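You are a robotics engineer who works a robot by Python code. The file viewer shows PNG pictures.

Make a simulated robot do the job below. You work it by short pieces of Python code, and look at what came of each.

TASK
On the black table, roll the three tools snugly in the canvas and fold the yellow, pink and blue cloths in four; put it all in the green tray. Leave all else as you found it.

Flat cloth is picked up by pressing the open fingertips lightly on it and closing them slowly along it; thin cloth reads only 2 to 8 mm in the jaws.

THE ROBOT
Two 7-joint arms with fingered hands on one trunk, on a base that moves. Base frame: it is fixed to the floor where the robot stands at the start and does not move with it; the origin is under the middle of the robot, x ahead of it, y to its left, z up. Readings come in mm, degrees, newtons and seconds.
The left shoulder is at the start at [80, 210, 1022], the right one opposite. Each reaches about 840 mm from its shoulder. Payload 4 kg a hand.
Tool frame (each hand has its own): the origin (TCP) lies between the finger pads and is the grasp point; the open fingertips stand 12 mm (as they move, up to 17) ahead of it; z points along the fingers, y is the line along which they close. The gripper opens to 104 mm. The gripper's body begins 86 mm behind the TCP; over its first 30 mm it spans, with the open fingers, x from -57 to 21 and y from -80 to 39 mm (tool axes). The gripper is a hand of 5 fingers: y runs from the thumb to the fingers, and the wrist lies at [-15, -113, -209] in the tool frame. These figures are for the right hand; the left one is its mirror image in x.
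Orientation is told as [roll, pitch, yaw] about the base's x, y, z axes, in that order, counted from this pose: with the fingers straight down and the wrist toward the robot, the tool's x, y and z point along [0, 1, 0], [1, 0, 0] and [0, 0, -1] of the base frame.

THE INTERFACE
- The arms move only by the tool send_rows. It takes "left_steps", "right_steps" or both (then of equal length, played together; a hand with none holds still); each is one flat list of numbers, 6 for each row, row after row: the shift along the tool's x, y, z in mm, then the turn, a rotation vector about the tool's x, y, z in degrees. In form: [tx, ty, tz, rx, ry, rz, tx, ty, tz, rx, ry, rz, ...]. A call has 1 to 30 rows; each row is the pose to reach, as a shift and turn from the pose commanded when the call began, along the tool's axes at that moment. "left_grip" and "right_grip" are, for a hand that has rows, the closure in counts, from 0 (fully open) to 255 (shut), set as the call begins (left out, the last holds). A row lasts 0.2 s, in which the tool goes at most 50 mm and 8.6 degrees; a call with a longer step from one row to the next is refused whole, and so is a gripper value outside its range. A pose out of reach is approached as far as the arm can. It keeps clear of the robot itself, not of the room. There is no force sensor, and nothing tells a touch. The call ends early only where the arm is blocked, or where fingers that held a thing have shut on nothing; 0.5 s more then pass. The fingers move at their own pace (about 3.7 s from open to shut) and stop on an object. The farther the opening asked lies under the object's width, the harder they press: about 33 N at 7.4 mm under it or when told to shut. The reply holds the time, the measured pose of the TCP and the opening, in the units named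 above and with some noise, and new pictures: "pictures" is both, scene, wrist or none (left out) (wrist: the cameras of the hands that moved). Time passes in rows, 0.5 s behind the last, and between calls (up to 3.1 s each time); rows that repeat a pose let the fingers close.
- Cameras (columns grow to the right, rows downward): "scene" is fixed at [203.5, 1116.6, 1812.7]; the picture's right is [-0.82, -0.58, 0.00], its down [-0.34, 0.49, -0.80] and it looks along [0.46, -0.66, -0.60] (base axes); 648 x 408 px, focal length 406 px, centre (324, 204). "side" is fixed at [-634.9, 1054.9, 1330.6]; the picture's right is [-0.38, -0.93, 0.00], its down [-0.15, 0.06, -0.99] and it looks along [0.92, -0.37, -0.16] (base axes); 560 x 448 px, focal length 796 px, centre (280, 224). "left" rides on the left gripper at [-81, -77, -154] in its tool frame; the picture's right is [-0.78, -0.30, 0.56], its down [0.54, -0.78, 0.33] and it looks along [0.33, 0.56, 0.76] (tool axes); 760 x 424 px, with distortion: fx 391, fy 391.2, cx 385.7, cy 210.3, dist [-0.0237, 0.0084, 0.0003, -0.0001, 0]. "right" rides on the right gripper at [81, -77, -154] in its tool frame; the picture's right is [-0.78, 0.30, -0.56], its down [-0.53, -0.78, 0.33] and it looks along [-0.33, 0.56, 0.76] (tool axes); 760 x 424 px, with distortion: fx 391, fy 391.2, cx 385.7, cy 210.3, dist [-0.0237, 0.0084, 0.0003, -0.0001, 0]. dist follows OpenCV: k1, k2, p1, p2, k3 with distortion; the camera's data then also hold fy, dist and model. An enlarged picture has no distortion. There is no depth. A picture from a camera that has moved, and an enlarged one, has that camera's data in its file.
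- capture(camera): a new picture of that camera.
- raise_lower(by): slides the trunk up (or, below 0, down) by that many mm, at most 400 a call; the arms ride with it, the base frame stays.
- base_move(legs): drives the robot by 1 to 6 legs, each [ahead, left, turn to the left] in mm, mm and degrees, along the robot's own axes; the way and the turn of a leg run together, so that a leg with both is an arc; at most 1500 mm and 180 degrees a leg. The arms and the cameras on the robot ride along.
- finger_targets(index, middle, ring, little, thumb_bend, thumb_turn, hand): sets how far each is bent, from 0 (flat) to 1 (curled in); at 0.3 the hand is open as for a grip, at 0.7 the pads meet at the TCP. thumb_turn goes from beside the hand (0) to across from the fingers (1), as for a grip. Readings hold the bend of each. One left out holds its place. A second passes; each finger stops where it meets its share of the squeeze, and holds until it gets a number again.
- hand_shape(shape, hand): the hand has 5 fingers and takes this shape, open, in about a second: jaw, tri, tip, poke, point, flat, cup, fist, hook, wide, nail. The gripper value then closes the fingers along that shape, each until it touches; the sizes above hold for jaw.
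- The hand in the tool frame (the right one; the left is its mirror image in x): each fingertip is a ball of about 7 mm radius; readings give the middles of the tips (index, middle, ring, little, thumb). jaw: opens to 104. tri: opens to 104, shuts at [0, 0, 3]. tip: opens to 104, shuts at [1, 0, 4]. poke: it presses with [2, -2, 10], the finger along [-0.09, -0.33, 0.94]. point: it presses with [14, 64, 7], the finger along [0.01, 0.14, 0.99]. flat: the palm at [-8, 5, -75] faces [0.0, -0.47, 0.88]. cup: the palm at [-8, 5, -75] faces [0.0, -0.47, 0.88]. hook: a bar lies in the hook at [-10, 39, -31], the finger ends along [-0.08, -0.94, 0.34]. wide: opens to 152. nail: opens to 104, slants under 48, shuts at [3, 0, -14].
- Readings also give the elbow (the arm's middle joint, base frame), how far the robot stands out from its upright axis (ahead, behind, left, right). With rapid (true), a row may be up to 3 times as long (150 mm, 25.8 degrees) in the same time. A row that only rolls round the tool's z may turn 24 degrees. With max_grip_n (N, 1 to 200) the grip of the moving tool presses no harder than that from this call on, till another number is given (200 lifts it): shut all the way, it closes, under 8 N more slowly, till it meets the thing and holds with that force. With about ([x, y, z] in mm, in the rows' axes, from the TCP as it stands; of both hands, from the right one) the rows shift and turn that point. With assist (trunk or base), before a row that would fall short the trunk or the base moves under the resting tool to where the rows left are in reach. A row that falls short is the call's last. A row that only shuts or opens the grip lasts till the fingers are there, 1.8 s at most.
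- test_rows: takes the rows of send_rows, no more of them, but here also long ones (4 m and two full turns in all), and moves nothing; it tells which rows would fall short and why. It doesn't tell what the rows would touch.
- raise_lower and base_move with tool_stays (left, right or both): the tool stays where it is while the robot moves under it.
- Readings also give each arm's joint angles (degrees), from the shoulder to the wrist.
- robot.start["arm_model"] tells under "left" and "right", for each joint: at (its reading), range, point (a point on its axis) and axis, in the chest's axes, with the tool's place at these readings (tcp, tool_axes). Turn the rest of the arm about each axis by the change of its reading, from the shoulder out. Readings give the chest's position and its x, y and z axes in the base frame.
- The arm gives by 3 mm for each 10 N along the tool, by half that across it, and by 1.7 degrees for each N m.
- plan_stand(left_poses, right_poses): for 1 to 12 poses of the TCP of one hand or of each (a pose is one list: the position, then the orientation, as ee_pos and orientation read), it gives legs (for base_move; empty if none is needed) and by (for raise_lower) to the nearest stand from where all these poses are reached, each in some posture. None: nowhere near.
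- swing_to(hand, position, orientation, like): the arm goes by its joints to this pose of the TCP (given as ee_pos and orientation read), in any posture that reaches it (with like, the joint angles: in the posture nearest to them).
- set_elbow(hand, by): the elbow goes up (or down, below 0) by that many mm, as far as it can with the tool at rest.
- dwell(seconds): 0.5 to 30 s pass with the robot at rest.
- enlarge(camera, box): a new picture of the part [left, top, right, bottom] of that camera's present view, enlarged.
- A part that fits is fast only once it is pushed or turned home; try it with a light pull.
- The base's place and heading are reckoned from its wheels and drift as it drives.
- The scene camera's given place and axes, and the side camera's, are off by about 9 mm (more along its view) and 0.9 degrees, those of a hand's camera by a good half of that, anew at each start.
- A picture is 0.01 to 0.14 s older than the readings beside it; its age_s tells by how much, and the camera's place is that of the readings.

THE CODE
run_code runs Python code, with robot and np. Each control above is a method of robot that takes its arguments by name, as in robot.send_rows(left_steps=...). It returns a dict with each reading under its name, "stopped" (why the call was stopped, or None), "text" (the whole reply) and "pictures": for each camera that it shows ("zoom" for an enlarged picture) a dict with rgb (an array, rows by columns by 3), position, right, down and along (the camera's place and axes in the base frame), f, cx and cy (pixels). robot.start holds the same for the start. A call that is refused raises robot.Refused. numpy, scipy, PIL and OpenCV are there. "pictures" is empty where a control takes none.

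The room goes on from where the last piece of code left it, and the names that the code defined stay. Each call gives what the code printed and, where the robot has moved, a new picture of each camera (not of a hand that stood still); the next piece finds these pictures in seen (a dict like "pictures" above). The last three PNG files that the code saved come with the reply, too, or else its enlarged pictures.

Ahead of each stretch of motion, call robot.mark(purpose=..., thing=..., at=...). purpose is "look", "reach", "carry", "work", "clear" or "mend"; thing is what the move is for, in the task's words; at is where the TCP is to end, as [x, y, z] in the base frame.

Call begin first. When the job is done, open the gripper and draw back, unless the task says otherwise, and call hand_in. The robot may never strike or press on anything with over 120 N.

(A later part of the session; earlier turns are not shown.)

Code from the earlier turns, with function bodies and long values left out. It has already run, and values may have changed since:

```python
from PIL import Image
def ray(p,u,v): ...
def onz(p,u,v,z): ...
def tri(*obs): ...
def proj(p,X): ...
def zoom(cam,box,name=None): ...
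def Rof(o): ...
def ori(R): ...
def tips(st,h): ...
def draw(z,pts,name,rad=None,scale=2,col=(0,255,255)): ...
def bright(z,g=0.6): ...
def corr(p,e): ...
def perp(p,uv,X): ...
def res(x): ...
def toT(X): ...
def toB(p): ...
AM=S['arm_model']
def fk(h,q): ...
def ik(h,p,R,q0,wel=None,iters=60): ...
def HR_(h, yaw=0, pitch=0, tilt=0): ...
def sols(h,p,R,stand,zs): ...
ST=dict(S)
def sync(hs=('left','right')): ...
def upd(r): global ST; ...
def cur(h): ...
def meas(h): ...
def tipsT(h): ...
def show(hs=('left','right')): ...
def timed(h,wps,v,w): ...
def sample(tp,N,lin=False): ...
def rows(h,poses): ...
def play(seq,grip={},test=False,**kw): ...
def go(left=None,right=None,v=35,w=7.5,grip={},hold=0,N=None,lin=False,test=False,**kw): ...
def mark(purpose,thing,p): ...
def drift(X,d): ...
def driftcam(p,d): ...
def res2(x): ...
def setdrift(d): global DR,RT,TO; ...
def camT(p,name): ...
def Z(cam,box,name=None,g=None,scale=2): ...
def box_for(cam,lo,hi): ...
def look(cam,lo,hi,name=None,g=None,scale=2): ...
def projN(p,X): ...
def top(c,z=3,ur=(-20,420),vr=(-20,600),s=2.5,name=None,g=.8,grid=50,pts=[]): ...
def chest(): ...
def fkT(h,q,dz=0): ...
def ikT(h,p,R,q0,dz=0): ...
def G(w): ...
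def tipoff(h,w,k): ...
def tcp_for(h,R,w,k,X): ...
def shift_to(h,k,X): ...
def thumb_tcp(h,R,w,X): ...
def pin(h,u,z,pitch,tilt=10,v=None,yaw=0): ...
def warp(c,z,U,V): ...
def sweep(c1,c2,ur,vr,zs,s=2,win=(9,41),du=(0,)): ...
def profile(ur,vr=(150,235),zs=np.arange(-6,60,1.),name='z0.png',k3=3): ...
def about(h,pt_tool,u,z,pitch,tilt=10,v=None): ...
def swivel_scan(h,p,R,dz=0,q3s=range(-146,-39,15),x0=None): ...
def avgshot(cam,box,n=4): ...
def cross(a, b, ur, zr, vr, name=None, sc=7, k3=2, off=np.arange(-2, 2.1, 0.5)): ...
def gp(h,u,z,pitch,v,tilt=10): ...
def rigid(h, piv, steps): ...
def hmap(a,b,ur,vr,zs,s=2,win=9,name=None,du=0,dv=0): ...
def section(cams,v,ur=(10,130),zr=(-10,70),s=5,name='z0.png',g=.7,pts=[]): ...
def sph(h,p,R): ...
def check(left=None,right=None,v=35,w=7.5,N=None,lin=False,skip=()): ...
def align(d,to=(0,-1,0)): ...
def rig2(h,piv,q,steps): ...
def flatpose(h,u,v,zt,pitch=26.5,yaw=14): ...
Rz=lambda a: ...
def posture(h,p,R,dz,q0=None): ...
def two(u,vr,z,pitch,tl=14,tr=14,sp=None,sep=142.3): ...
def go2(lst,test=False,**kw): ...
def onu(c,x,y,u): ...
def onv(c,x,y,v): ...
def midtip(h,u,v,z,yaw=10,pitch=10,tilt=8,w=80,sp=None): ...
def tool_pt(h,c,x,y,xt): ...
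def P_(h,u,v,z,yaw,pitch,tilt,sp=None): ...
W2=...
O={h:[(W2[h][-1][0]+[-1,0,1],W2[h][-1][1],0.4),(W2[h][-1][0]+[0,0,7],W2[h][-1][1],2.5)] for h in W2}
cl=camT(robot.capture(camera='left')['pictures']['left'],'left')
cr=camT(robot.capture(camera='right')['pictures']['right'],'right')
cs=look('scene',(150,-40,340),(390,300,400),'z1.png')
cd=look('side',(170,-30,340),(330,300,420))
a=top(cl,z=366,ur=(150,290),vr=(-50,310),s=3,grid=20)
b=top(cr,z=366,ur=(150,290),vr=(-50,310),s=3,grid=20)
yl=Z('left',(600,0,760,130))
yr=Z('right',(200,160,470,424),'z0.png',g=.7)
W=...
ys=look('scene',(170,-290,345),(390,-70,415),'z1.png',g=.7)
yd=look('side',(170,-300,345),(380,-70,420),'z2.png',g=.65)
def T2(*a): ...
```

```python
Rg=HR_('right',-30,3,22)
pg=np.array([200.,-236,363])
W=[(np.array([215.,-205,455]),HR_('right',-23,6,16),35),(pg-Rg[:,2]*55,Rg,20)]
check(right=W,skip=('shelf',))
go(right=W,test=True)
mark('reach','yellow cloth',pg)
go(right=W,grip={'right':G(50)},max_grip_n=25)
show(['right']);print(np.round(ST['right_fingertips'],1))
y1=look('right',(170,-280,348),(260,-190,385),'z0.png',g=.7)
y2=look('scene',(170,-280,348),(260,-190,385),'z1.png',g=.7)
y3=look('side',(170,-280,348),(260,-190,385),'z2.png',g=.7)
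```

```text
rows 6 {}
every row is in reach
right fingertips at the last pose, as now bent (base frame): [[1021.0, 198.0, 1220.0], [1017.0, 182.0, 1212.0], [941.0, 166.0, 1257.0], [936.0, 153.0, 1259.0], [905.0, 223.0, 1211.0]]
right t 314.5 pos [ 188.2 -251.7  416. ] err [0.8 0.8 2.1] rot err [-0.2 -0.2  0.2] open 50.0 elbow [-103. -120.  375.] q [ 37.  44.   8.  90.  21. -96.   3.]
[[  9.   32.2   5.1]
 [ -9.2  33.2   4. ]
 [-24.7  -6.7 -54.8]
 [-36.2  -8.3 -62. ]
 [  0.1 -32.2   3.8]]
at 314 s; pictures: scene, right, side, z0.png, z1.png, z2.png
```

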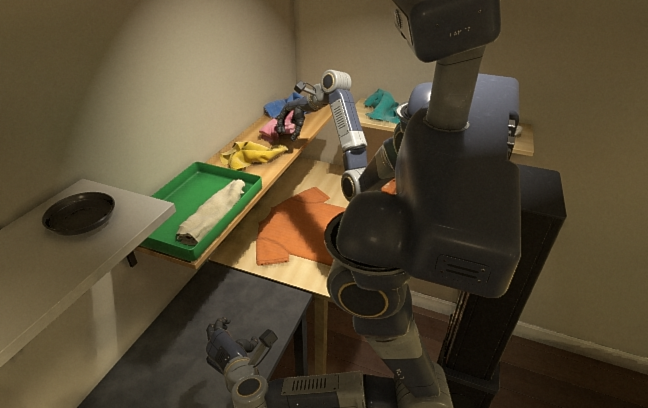

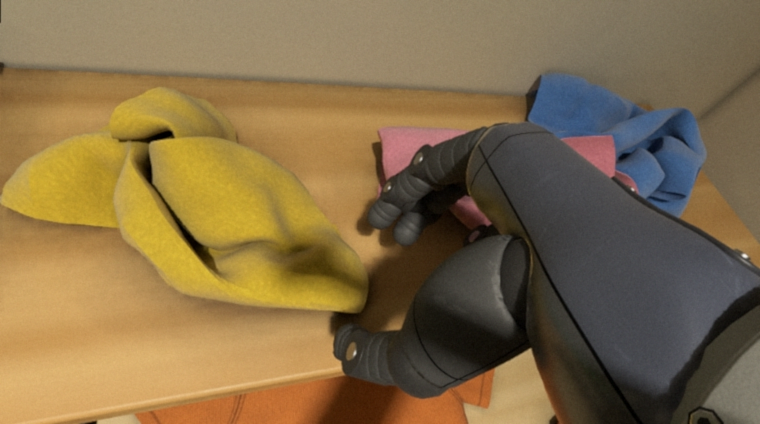

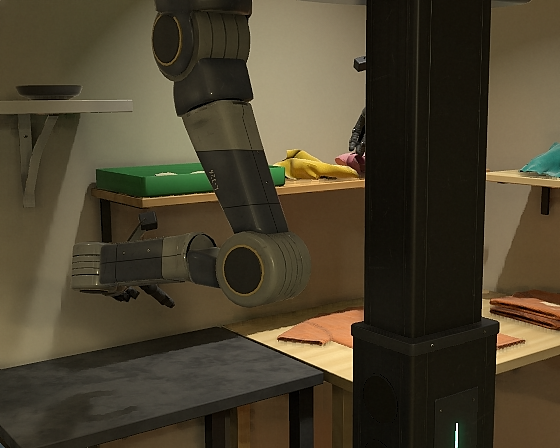

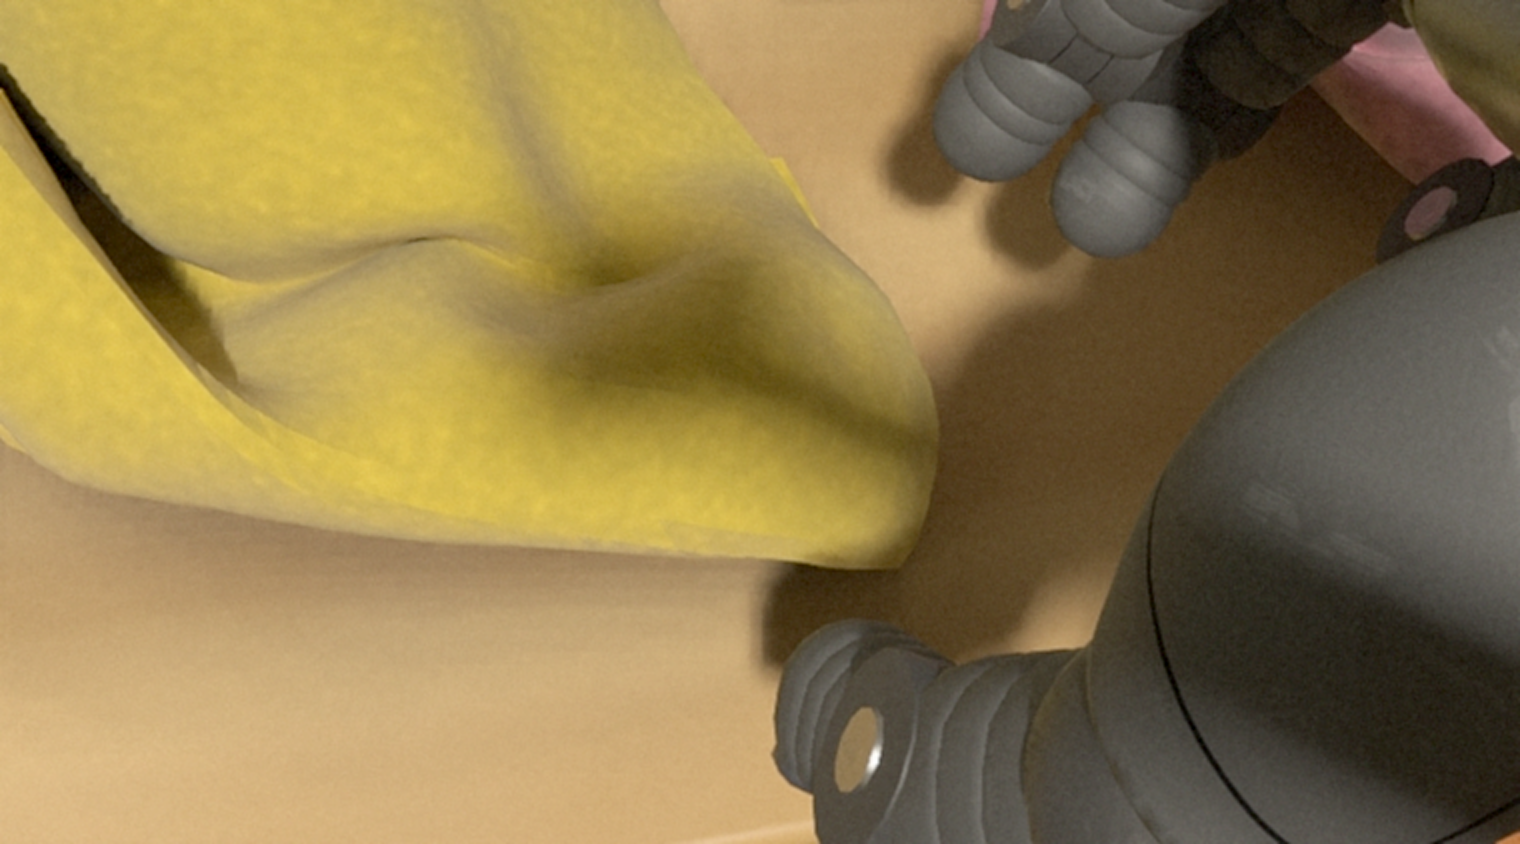

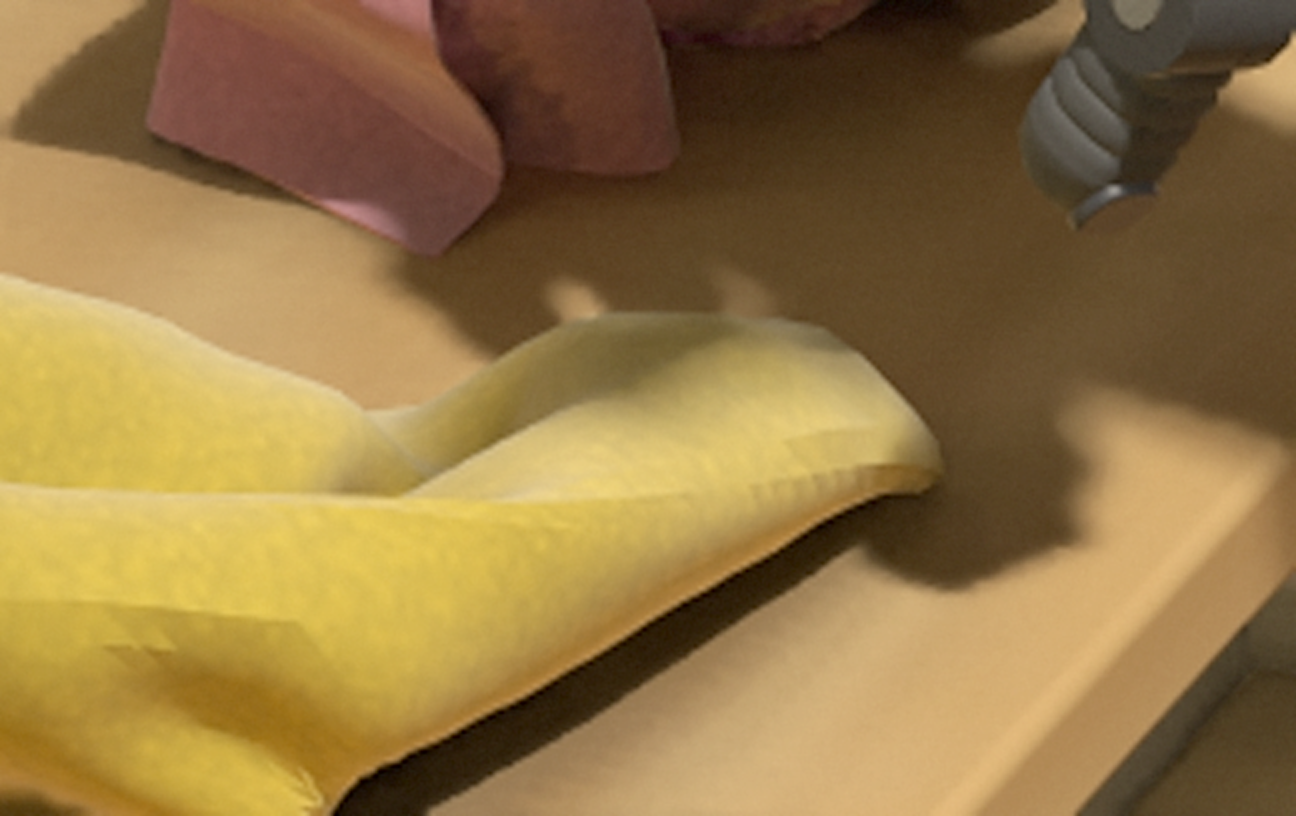

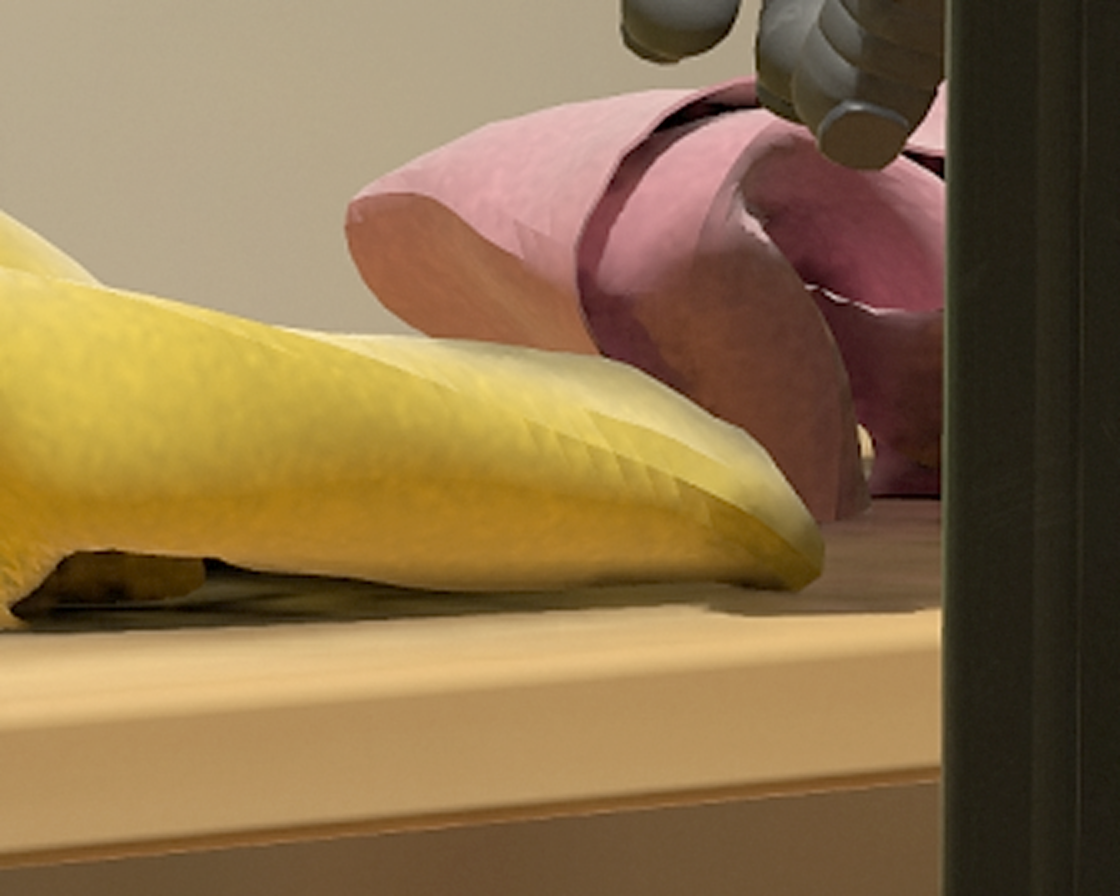

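```python
Rg=HR_('right',-60,2,0)
pg=np.array([282.,-77,360])
W=[(np.array([215.,-200,448]),HR_('right',-38,6,15),30),(np.array([265.,-110,445]),HR_('right',-53,5,5),35),(pg+[0,0,45],Rg,20)]
check(right=W,skip=('shelf',))
go(right=W+[(pg,Rg)],test=True)
```

```text
rows 8 {'r tray': (35, 7, 11)}
every row is in reach
right fingertips at the last pose, as now bent (base frame): [[1041.0, 381.0, 1159.0], [1029.0, 368.0, 1159.0], [988.0, 388.0, 1216.0], [979.0, 381.0, 1223.0], [990.0, 422.0, 1157.0]]
at 314 s; pictures: scene, side
```

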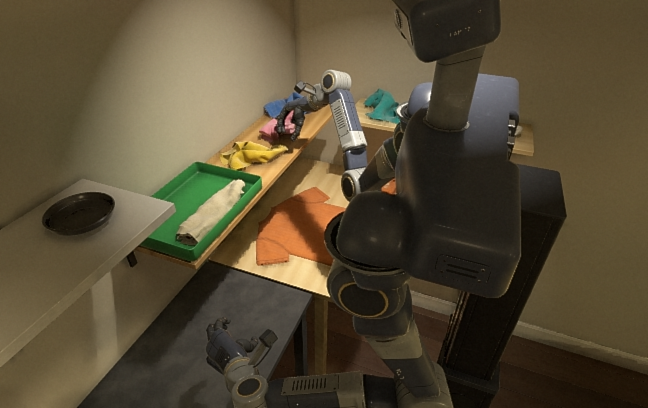

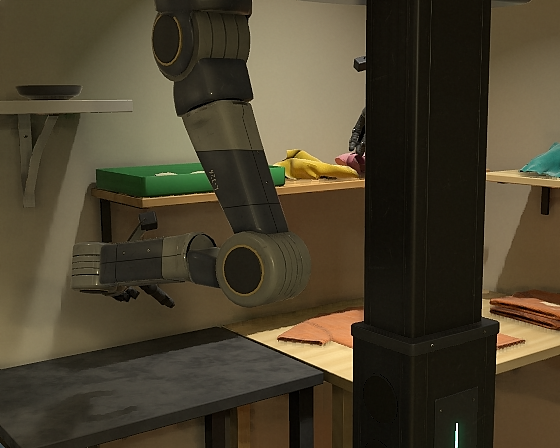

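```python
mark('reach','yellow cloth',pg)
go(right=W,grip={'right':G(35)},max_grip_n=25)
show(['right']);print(tipsT('right').round(1))
y1b=look('right',(245,-130,348),(330,-40,385),'z0.png',g=.7)
y2=look('scene',(245,-130,348),(330,-40,405),'z1.png',g=.7)
Tt=np.array(ST['right_fingertips'])[[0,1,4]]@Rg.T+pg
top(y1b,z=353,ur=(230,350),vr=(-150,-20),s=7,name='z2.png',grid=10,pts=Tt)
print(Tt.round(1),y1b['position'])
```

```text
right t 317.2 pos [283.7 -77.2 406.6] err [ 1.7 -0.2  1.6] rot err [-0.2  0.1  0.1] open 36.8 elbow [-21. -32. 426.] q [   5.   58.  -15.   69.  -24. -106.   54.]
[[ 303.7  -95.5  404. ]
 [ 288.7 -103.6  403.7]
 [ 258.1  -82.   461.2]
 [ 247.2  -86.1  468.4]
 [ 271.6  -55.9  402.4]]
[[ 302.   -95.2  357.4]
 [ 287.  -103.3  357. ]
 [ 270.   -55.7  355.8]] [309.1  32.3 556. ]
at 317 s; pictures: scene, right, side, z0.png, z1.png, z2.png
```

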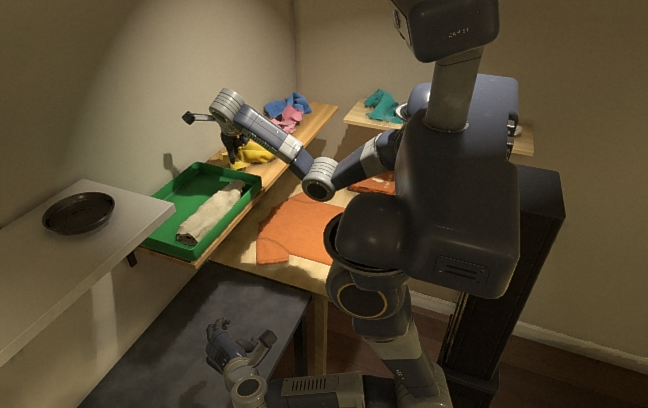

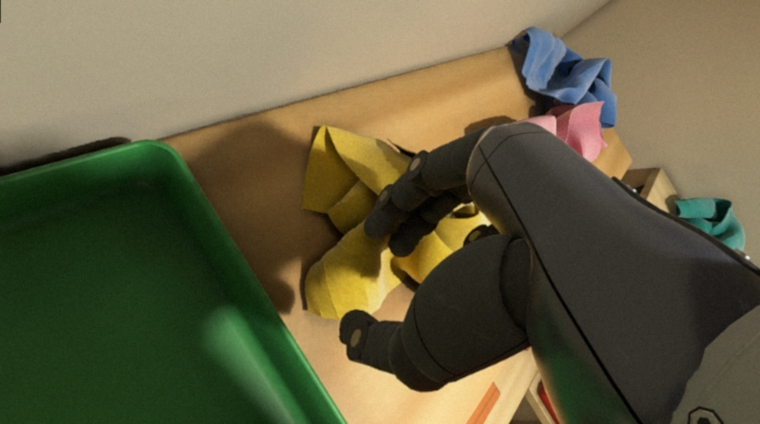

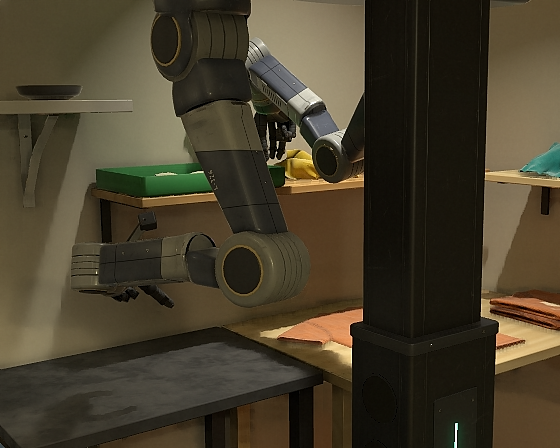

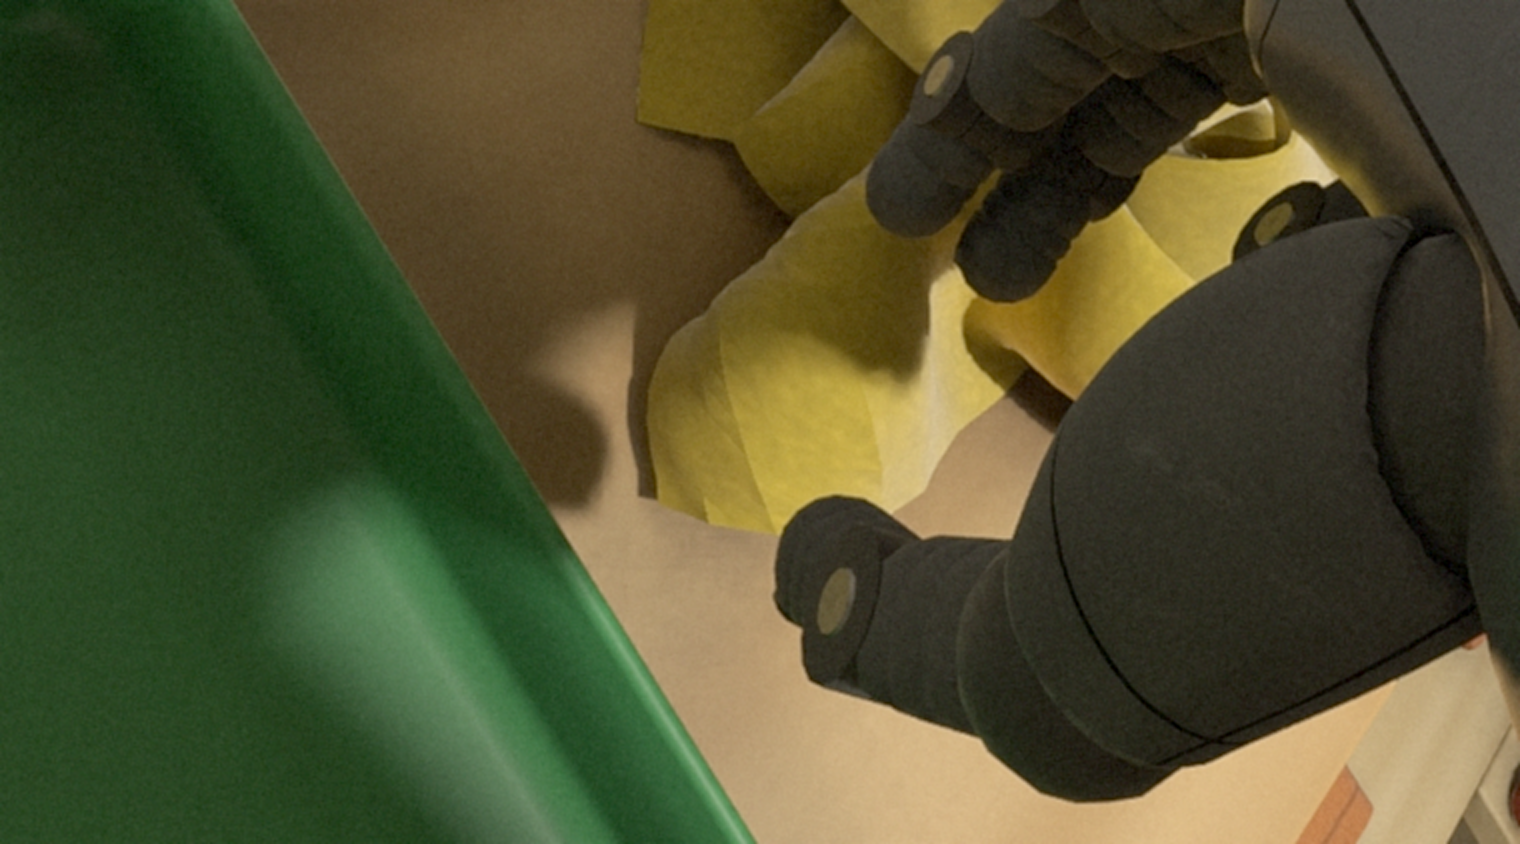

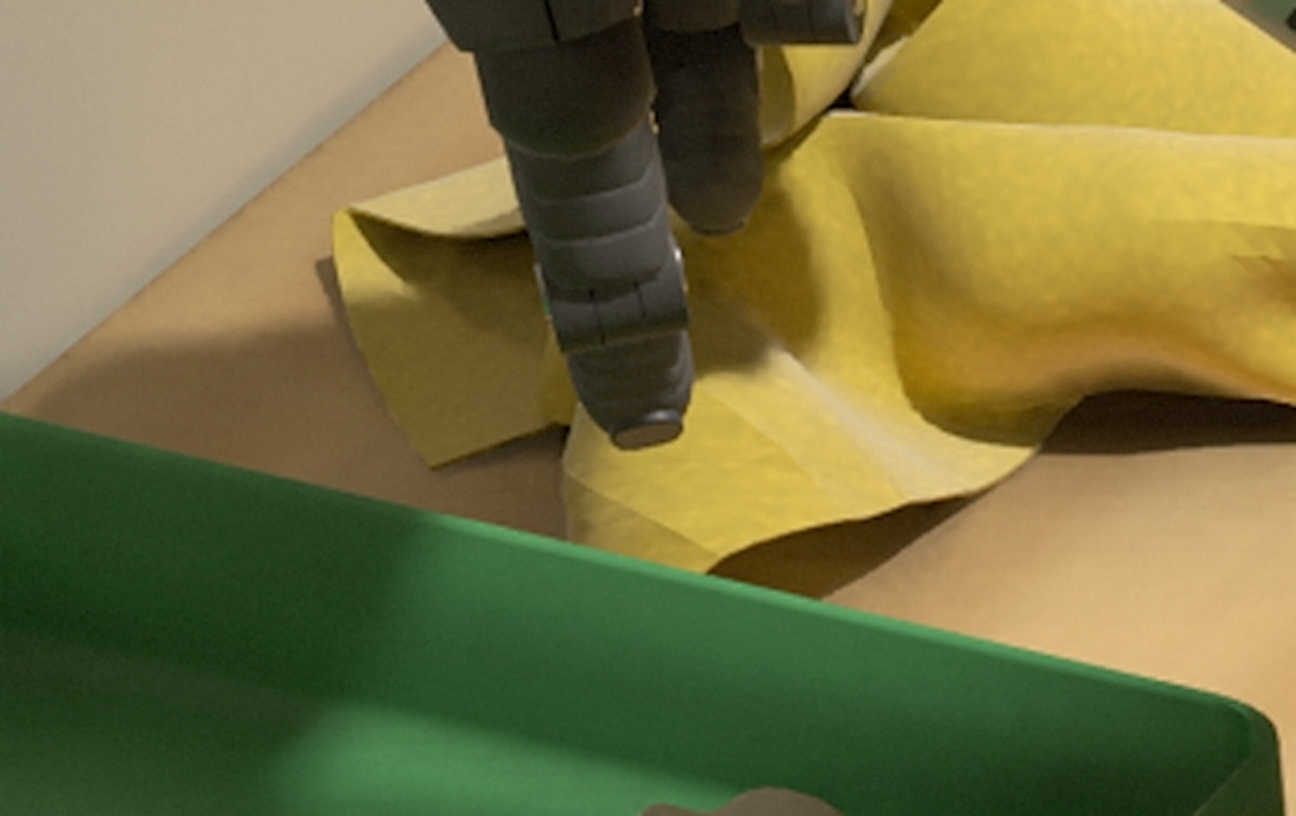

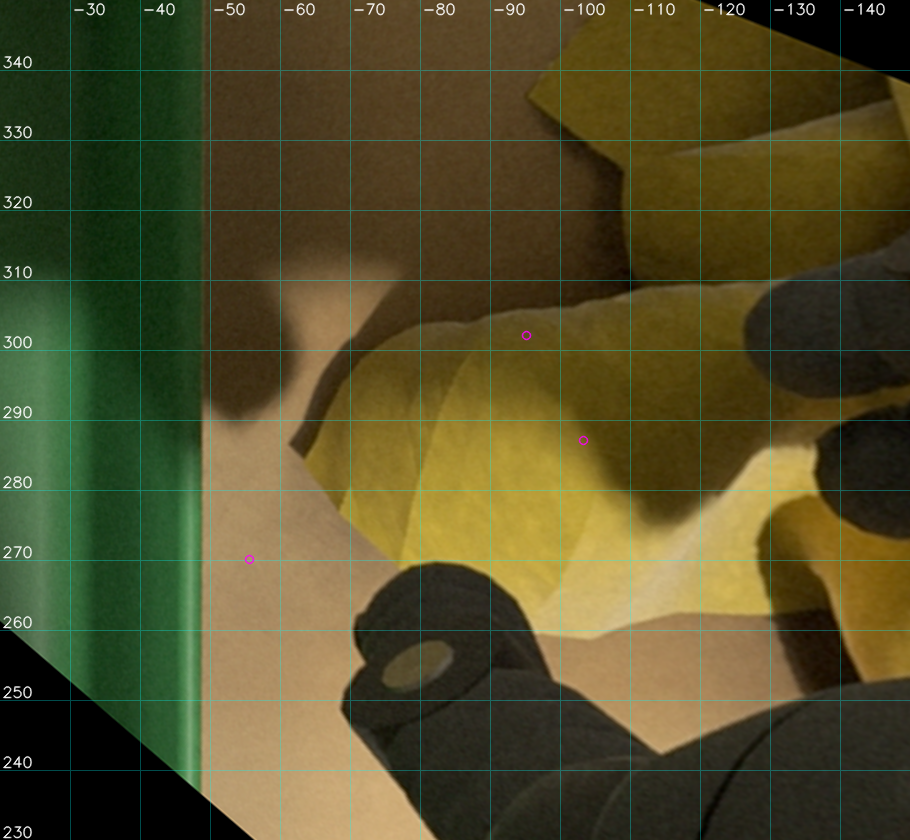

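```python
pg=np.array([280.,-77,360])
mark('reach','yellow cloth',pg)
go(right=[(pg+[0,0,12],Rg,14),(pg,Rg,7)])
show(['right']);print(tipsT('right')[[0,1,4]].round(1))
go(right=[(pg,Rg)],N=8,grip={'right':255},max_grip_n=20)
show(['right']);print(tipsT('right')[[0,1,4]].round(1))
mark('carry','yellow cloth',(50,130,400))
go(right=[(pg+[-1,-2,15],Rg,8),(pg+[-8,-12,65],HR_('right',-52,6,0),18)])
show(['right']);print(tipsT('right')[[0,1,4]].round(1))
p=meas('right')[0]
y1b=look('right',p-[45,45,45],p+[45,45,25],'z0.png',g=.7)
y2=look('scene',p-[55,75,75],p+[55,45,35],'z1.png',g=.7)
y3=look('side',p-[55,75,75],p+[55,45,35],'z2.png',g=.7)
```

```text
right t 318.4 pos [281.7 -77.4 363. ] err [ 1.7 -0.4  3. ] rot err [-0.2  0.1  0.1] open 36.8 elbow [-40. -32. 403.] q [   6.   52.  -15.   69.  -24. -102.   57.]
[[ 301.7  -95.6  360.4]
 [ 286.7 -103.7  360.1]
 [ 268.1  -54.7  360.4]]
right t 322.1 pos [281.8 -77.2 363.5] err [ 1.8 -0.2  3.5] rot err [-0.2  0.1  0.1] open 0.0 elbow [-40. -32. 404.] q [   6.   52.  -15.   69.  -24. -102.   57.]
[[292.2 -74.2 359. ]
 [276.  -85.9 358.5]
 [276.8 -66.6 359.1]]
right t 323.5 pos [273.3 -88.8 427. ] err [1.3 0.2 2. ] rot err [-0.1  0.1 -0.1] open 0.0 elbow [-32. -44. 414.] q [   8.   55.  -16.   78.  -23. -105.   45.]
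[[282.8 -84.4 422.8]
 [268.7 -97.6 422.6]
 [266.1 -79.7 422.4]]
at 324 s; pictures: scene, right, side, z0.png, z1.png, z2.png
```

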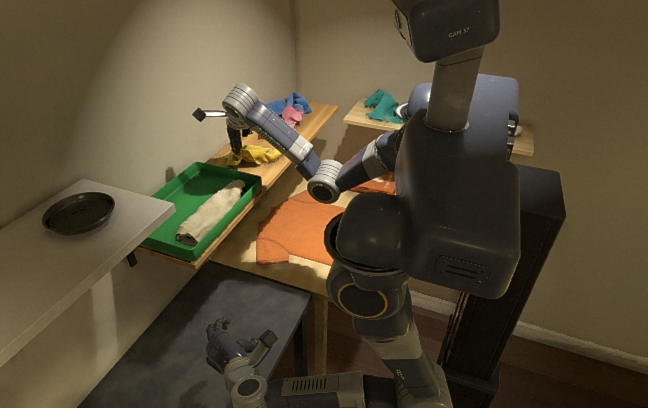

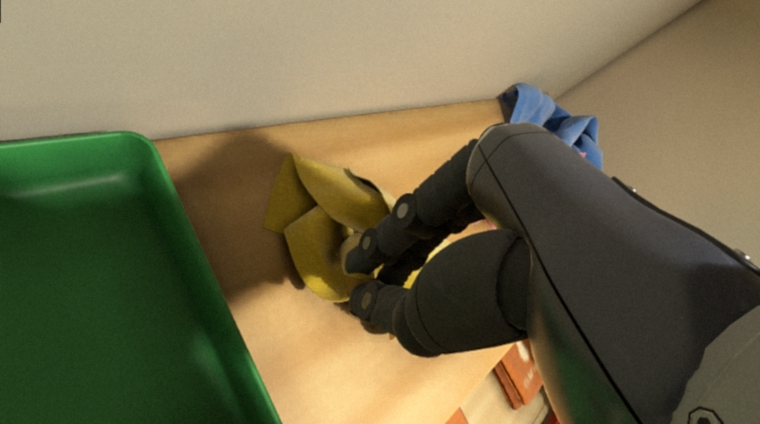

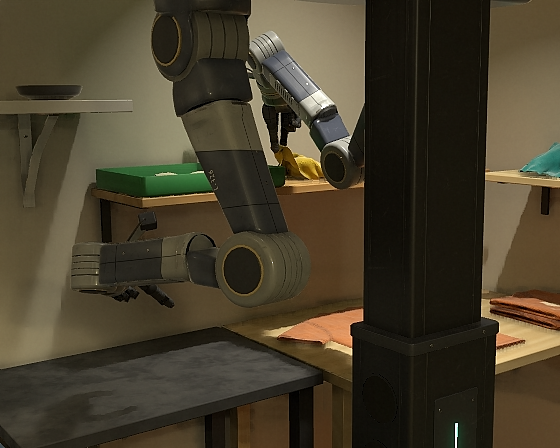

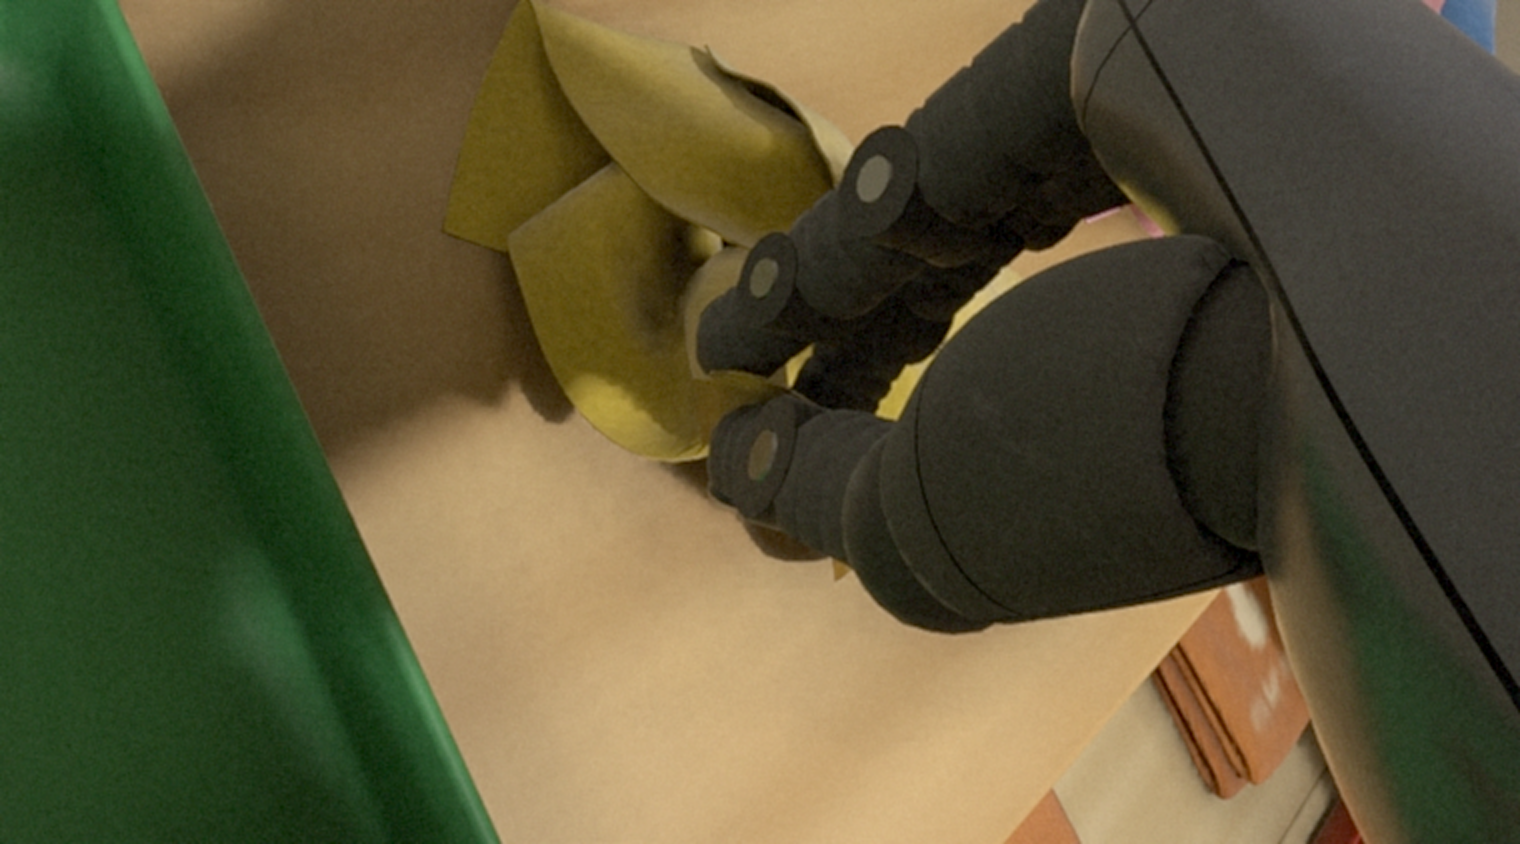

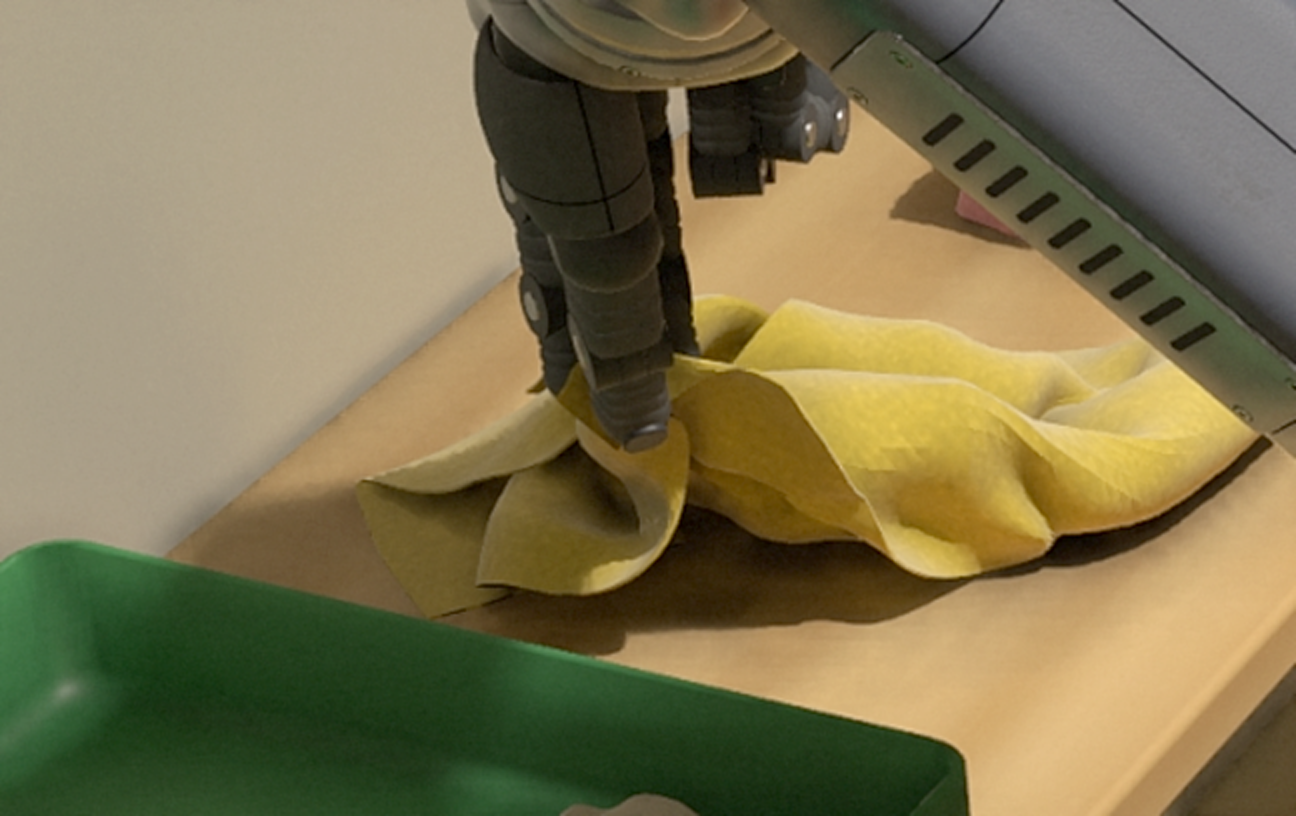

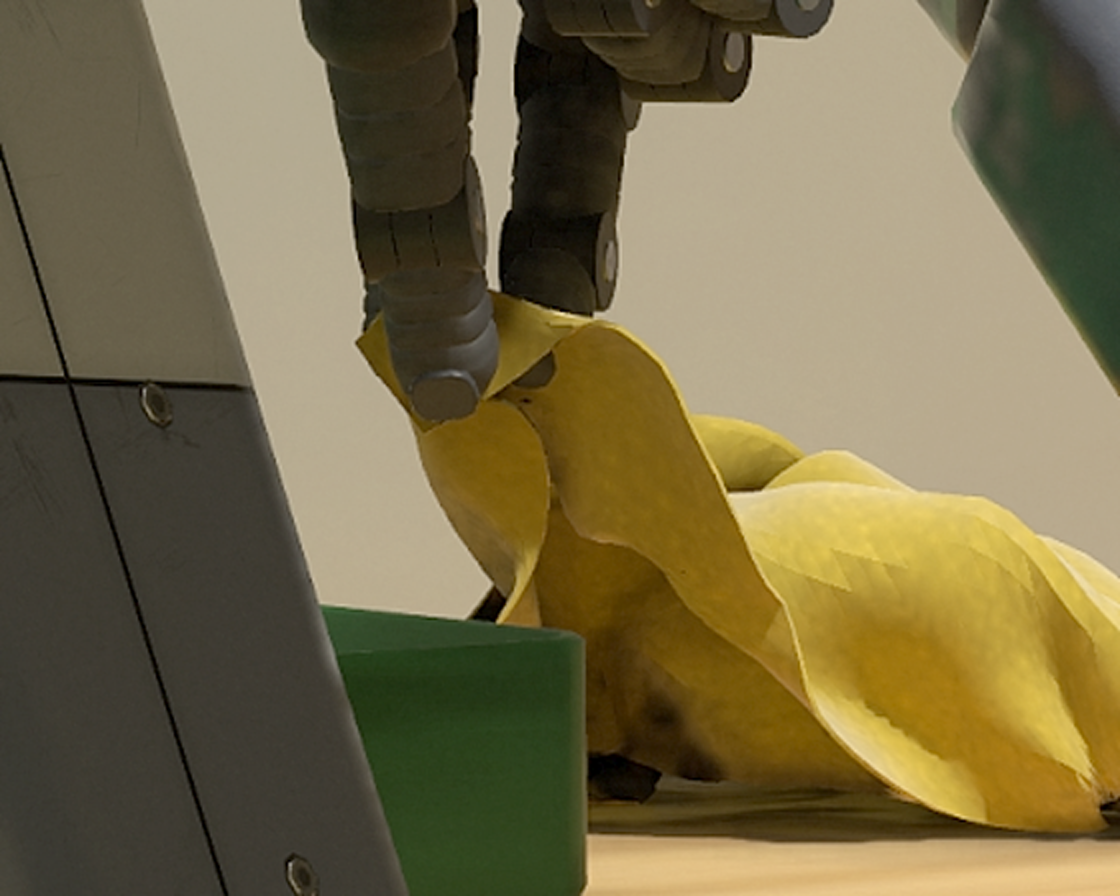

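```python
WA=[P_('right',250,-110,520,-33,24,0,40),P_('right',205,-112,615,-5,46,0,40),P_('right',115,-60,610,30,50,5,40),P_('right',78,80,505,30,34,15,45),P_('right',70,185,385,10,12,28,40)]
check(right=WA)
go(right=WA,test=True)
def simq(h,wps,q0=None,dz=0,v=35,w=7.5):
    q=np.array(ST[h+'_joint angles'],float) if q0 is None else q0;tp=timed(h,wps,v,w);N=int(np.ceil(tp[0][-1]));lo,hi=np.array(AM[h]['range']).T
    for i,(p,R) in enumerate(sample(tp,N)):
        q,e=ikT(h,p,R,q,dz)
        if i%2==1 or i==N-1: print(i,p.round(0),q.round(0),'margin',int(min((q-lo).min(),(hi-q).min())),'err',round(e,1),'elbow',fkT(h,q,dz)[2][3].round(0))
    return q
simq('right',WA)
```

```text
rows 22 {}
every row is in reach
right fingertips at the last pose, as now bent (base frame): [[742.0, 614.0, 1187.0], [751.0, 599.0, 1179.0], [754.0, 550.0, 1230.0], [757.0, 537.0, 1228.0], [734.0, 600.0, 1180.0]]
1 [ 261. -104.  481.] [  13.   53.  -18.   92.  -21. -101.   34.] margin 13 err 0.0 elbow [-41. -64. 406.]
3 [ 247. -110.  530.] [ 18.  51. -18. 103. -15. -96.  23.] margin 18 err 0.0 elbow [-52. -81. 400.]
5 [ 230. -111.  581.] [ 23.  51. -14. 112.  -2. -91.  14.] margin 23 err 0.0 elbow [-58. -97. 400.]
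7 [ 210. -112.  614.] [ 29.  49.  -9. 118.  15. -85.   3.] margin 28 err 0.0 elbow [ -75. -111.  390.]
9 [ 181. -106.  615.] [ 35.  46.  -2. 120.  40. -84.  -7.] margin 27 err 0.0 elbow [ -96. -122.  379.]
11 [143. -86. 613.] [ 39.  44.   4. 119.  61. -89. -14.] margin 25 err 0.0 elbow [-108. -128.  373.]
13 [113. -57. 609.] [ 39.  43.   7. 117.  76. -94. -17.] margin 20 err 0.0 elbow [-112. -126.  370.]
15 [ 91.   9. 566.] [ 35.  37.   2. 126.  71. -97.  -9.] margin 18 err 0.0 elbow [-127. -101.  350.]
17 [ 78.  83. 502.] [ 27.  25.  -7. 132.  59. -94.  -6.] margin 15 err 0.0 elbow [-166.  -58.  322.]
19 [ 72. 138. 445.] [ 16.  15. -17. 134.  36. -88.   7.] margin 13 err 0.0 elbow [-207.  -29.  308.]
21 [ 70. 185. 385.] [  7.   9. -24. 129.  19. -82.  23.] margin 18 err 0.0 elbow [-235.  -19.  303.]
at 324 s; pictures: scene, side
```

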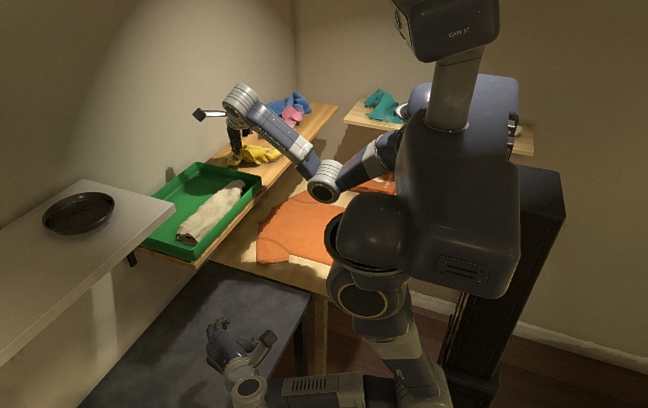

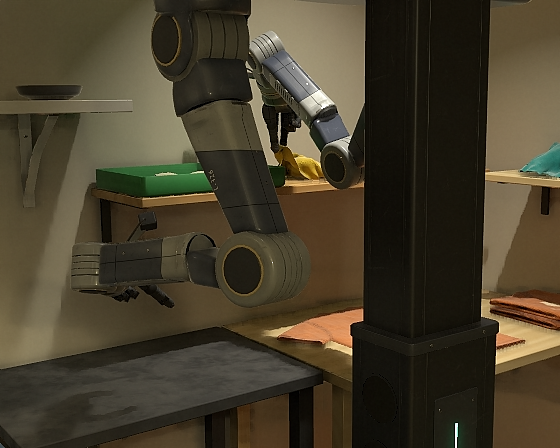

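```python
mark('carry','yellow cloth',WA[-1][0])
go(right=WA,hold=2)
show(['right']);print(tipsT('right')[[0,1,4]].round(1))
y2=look('scene',(-20,70,0),(160,300,400),'z0.png',g=.7)
y3=look('side',(-20,70,0),(160,300,400),'z1.png',g=.7)
cl=camT(robot.capture(camera='left')['pictures']['left'],'left');draw(bright(cl,.7),[],'z2.png')
```

```text
right t 328.8 pos [ 71.4 185.6 385.4] err [1.4 0.6 0.4] rot err [-0.4  0.1 -0.2] open 0.0 elbow [-233.  -19.  304.] q [  8.   9. -24. 129.  18. -83.  23.]
[[ 71.2 196.8 386.6]
 [ 77.6 180.7 377.8]
 [ 60.1 185.1 379.9]]
at 330 s; pictures: scene, right, side, z0.png, z1.png, z2.png
```

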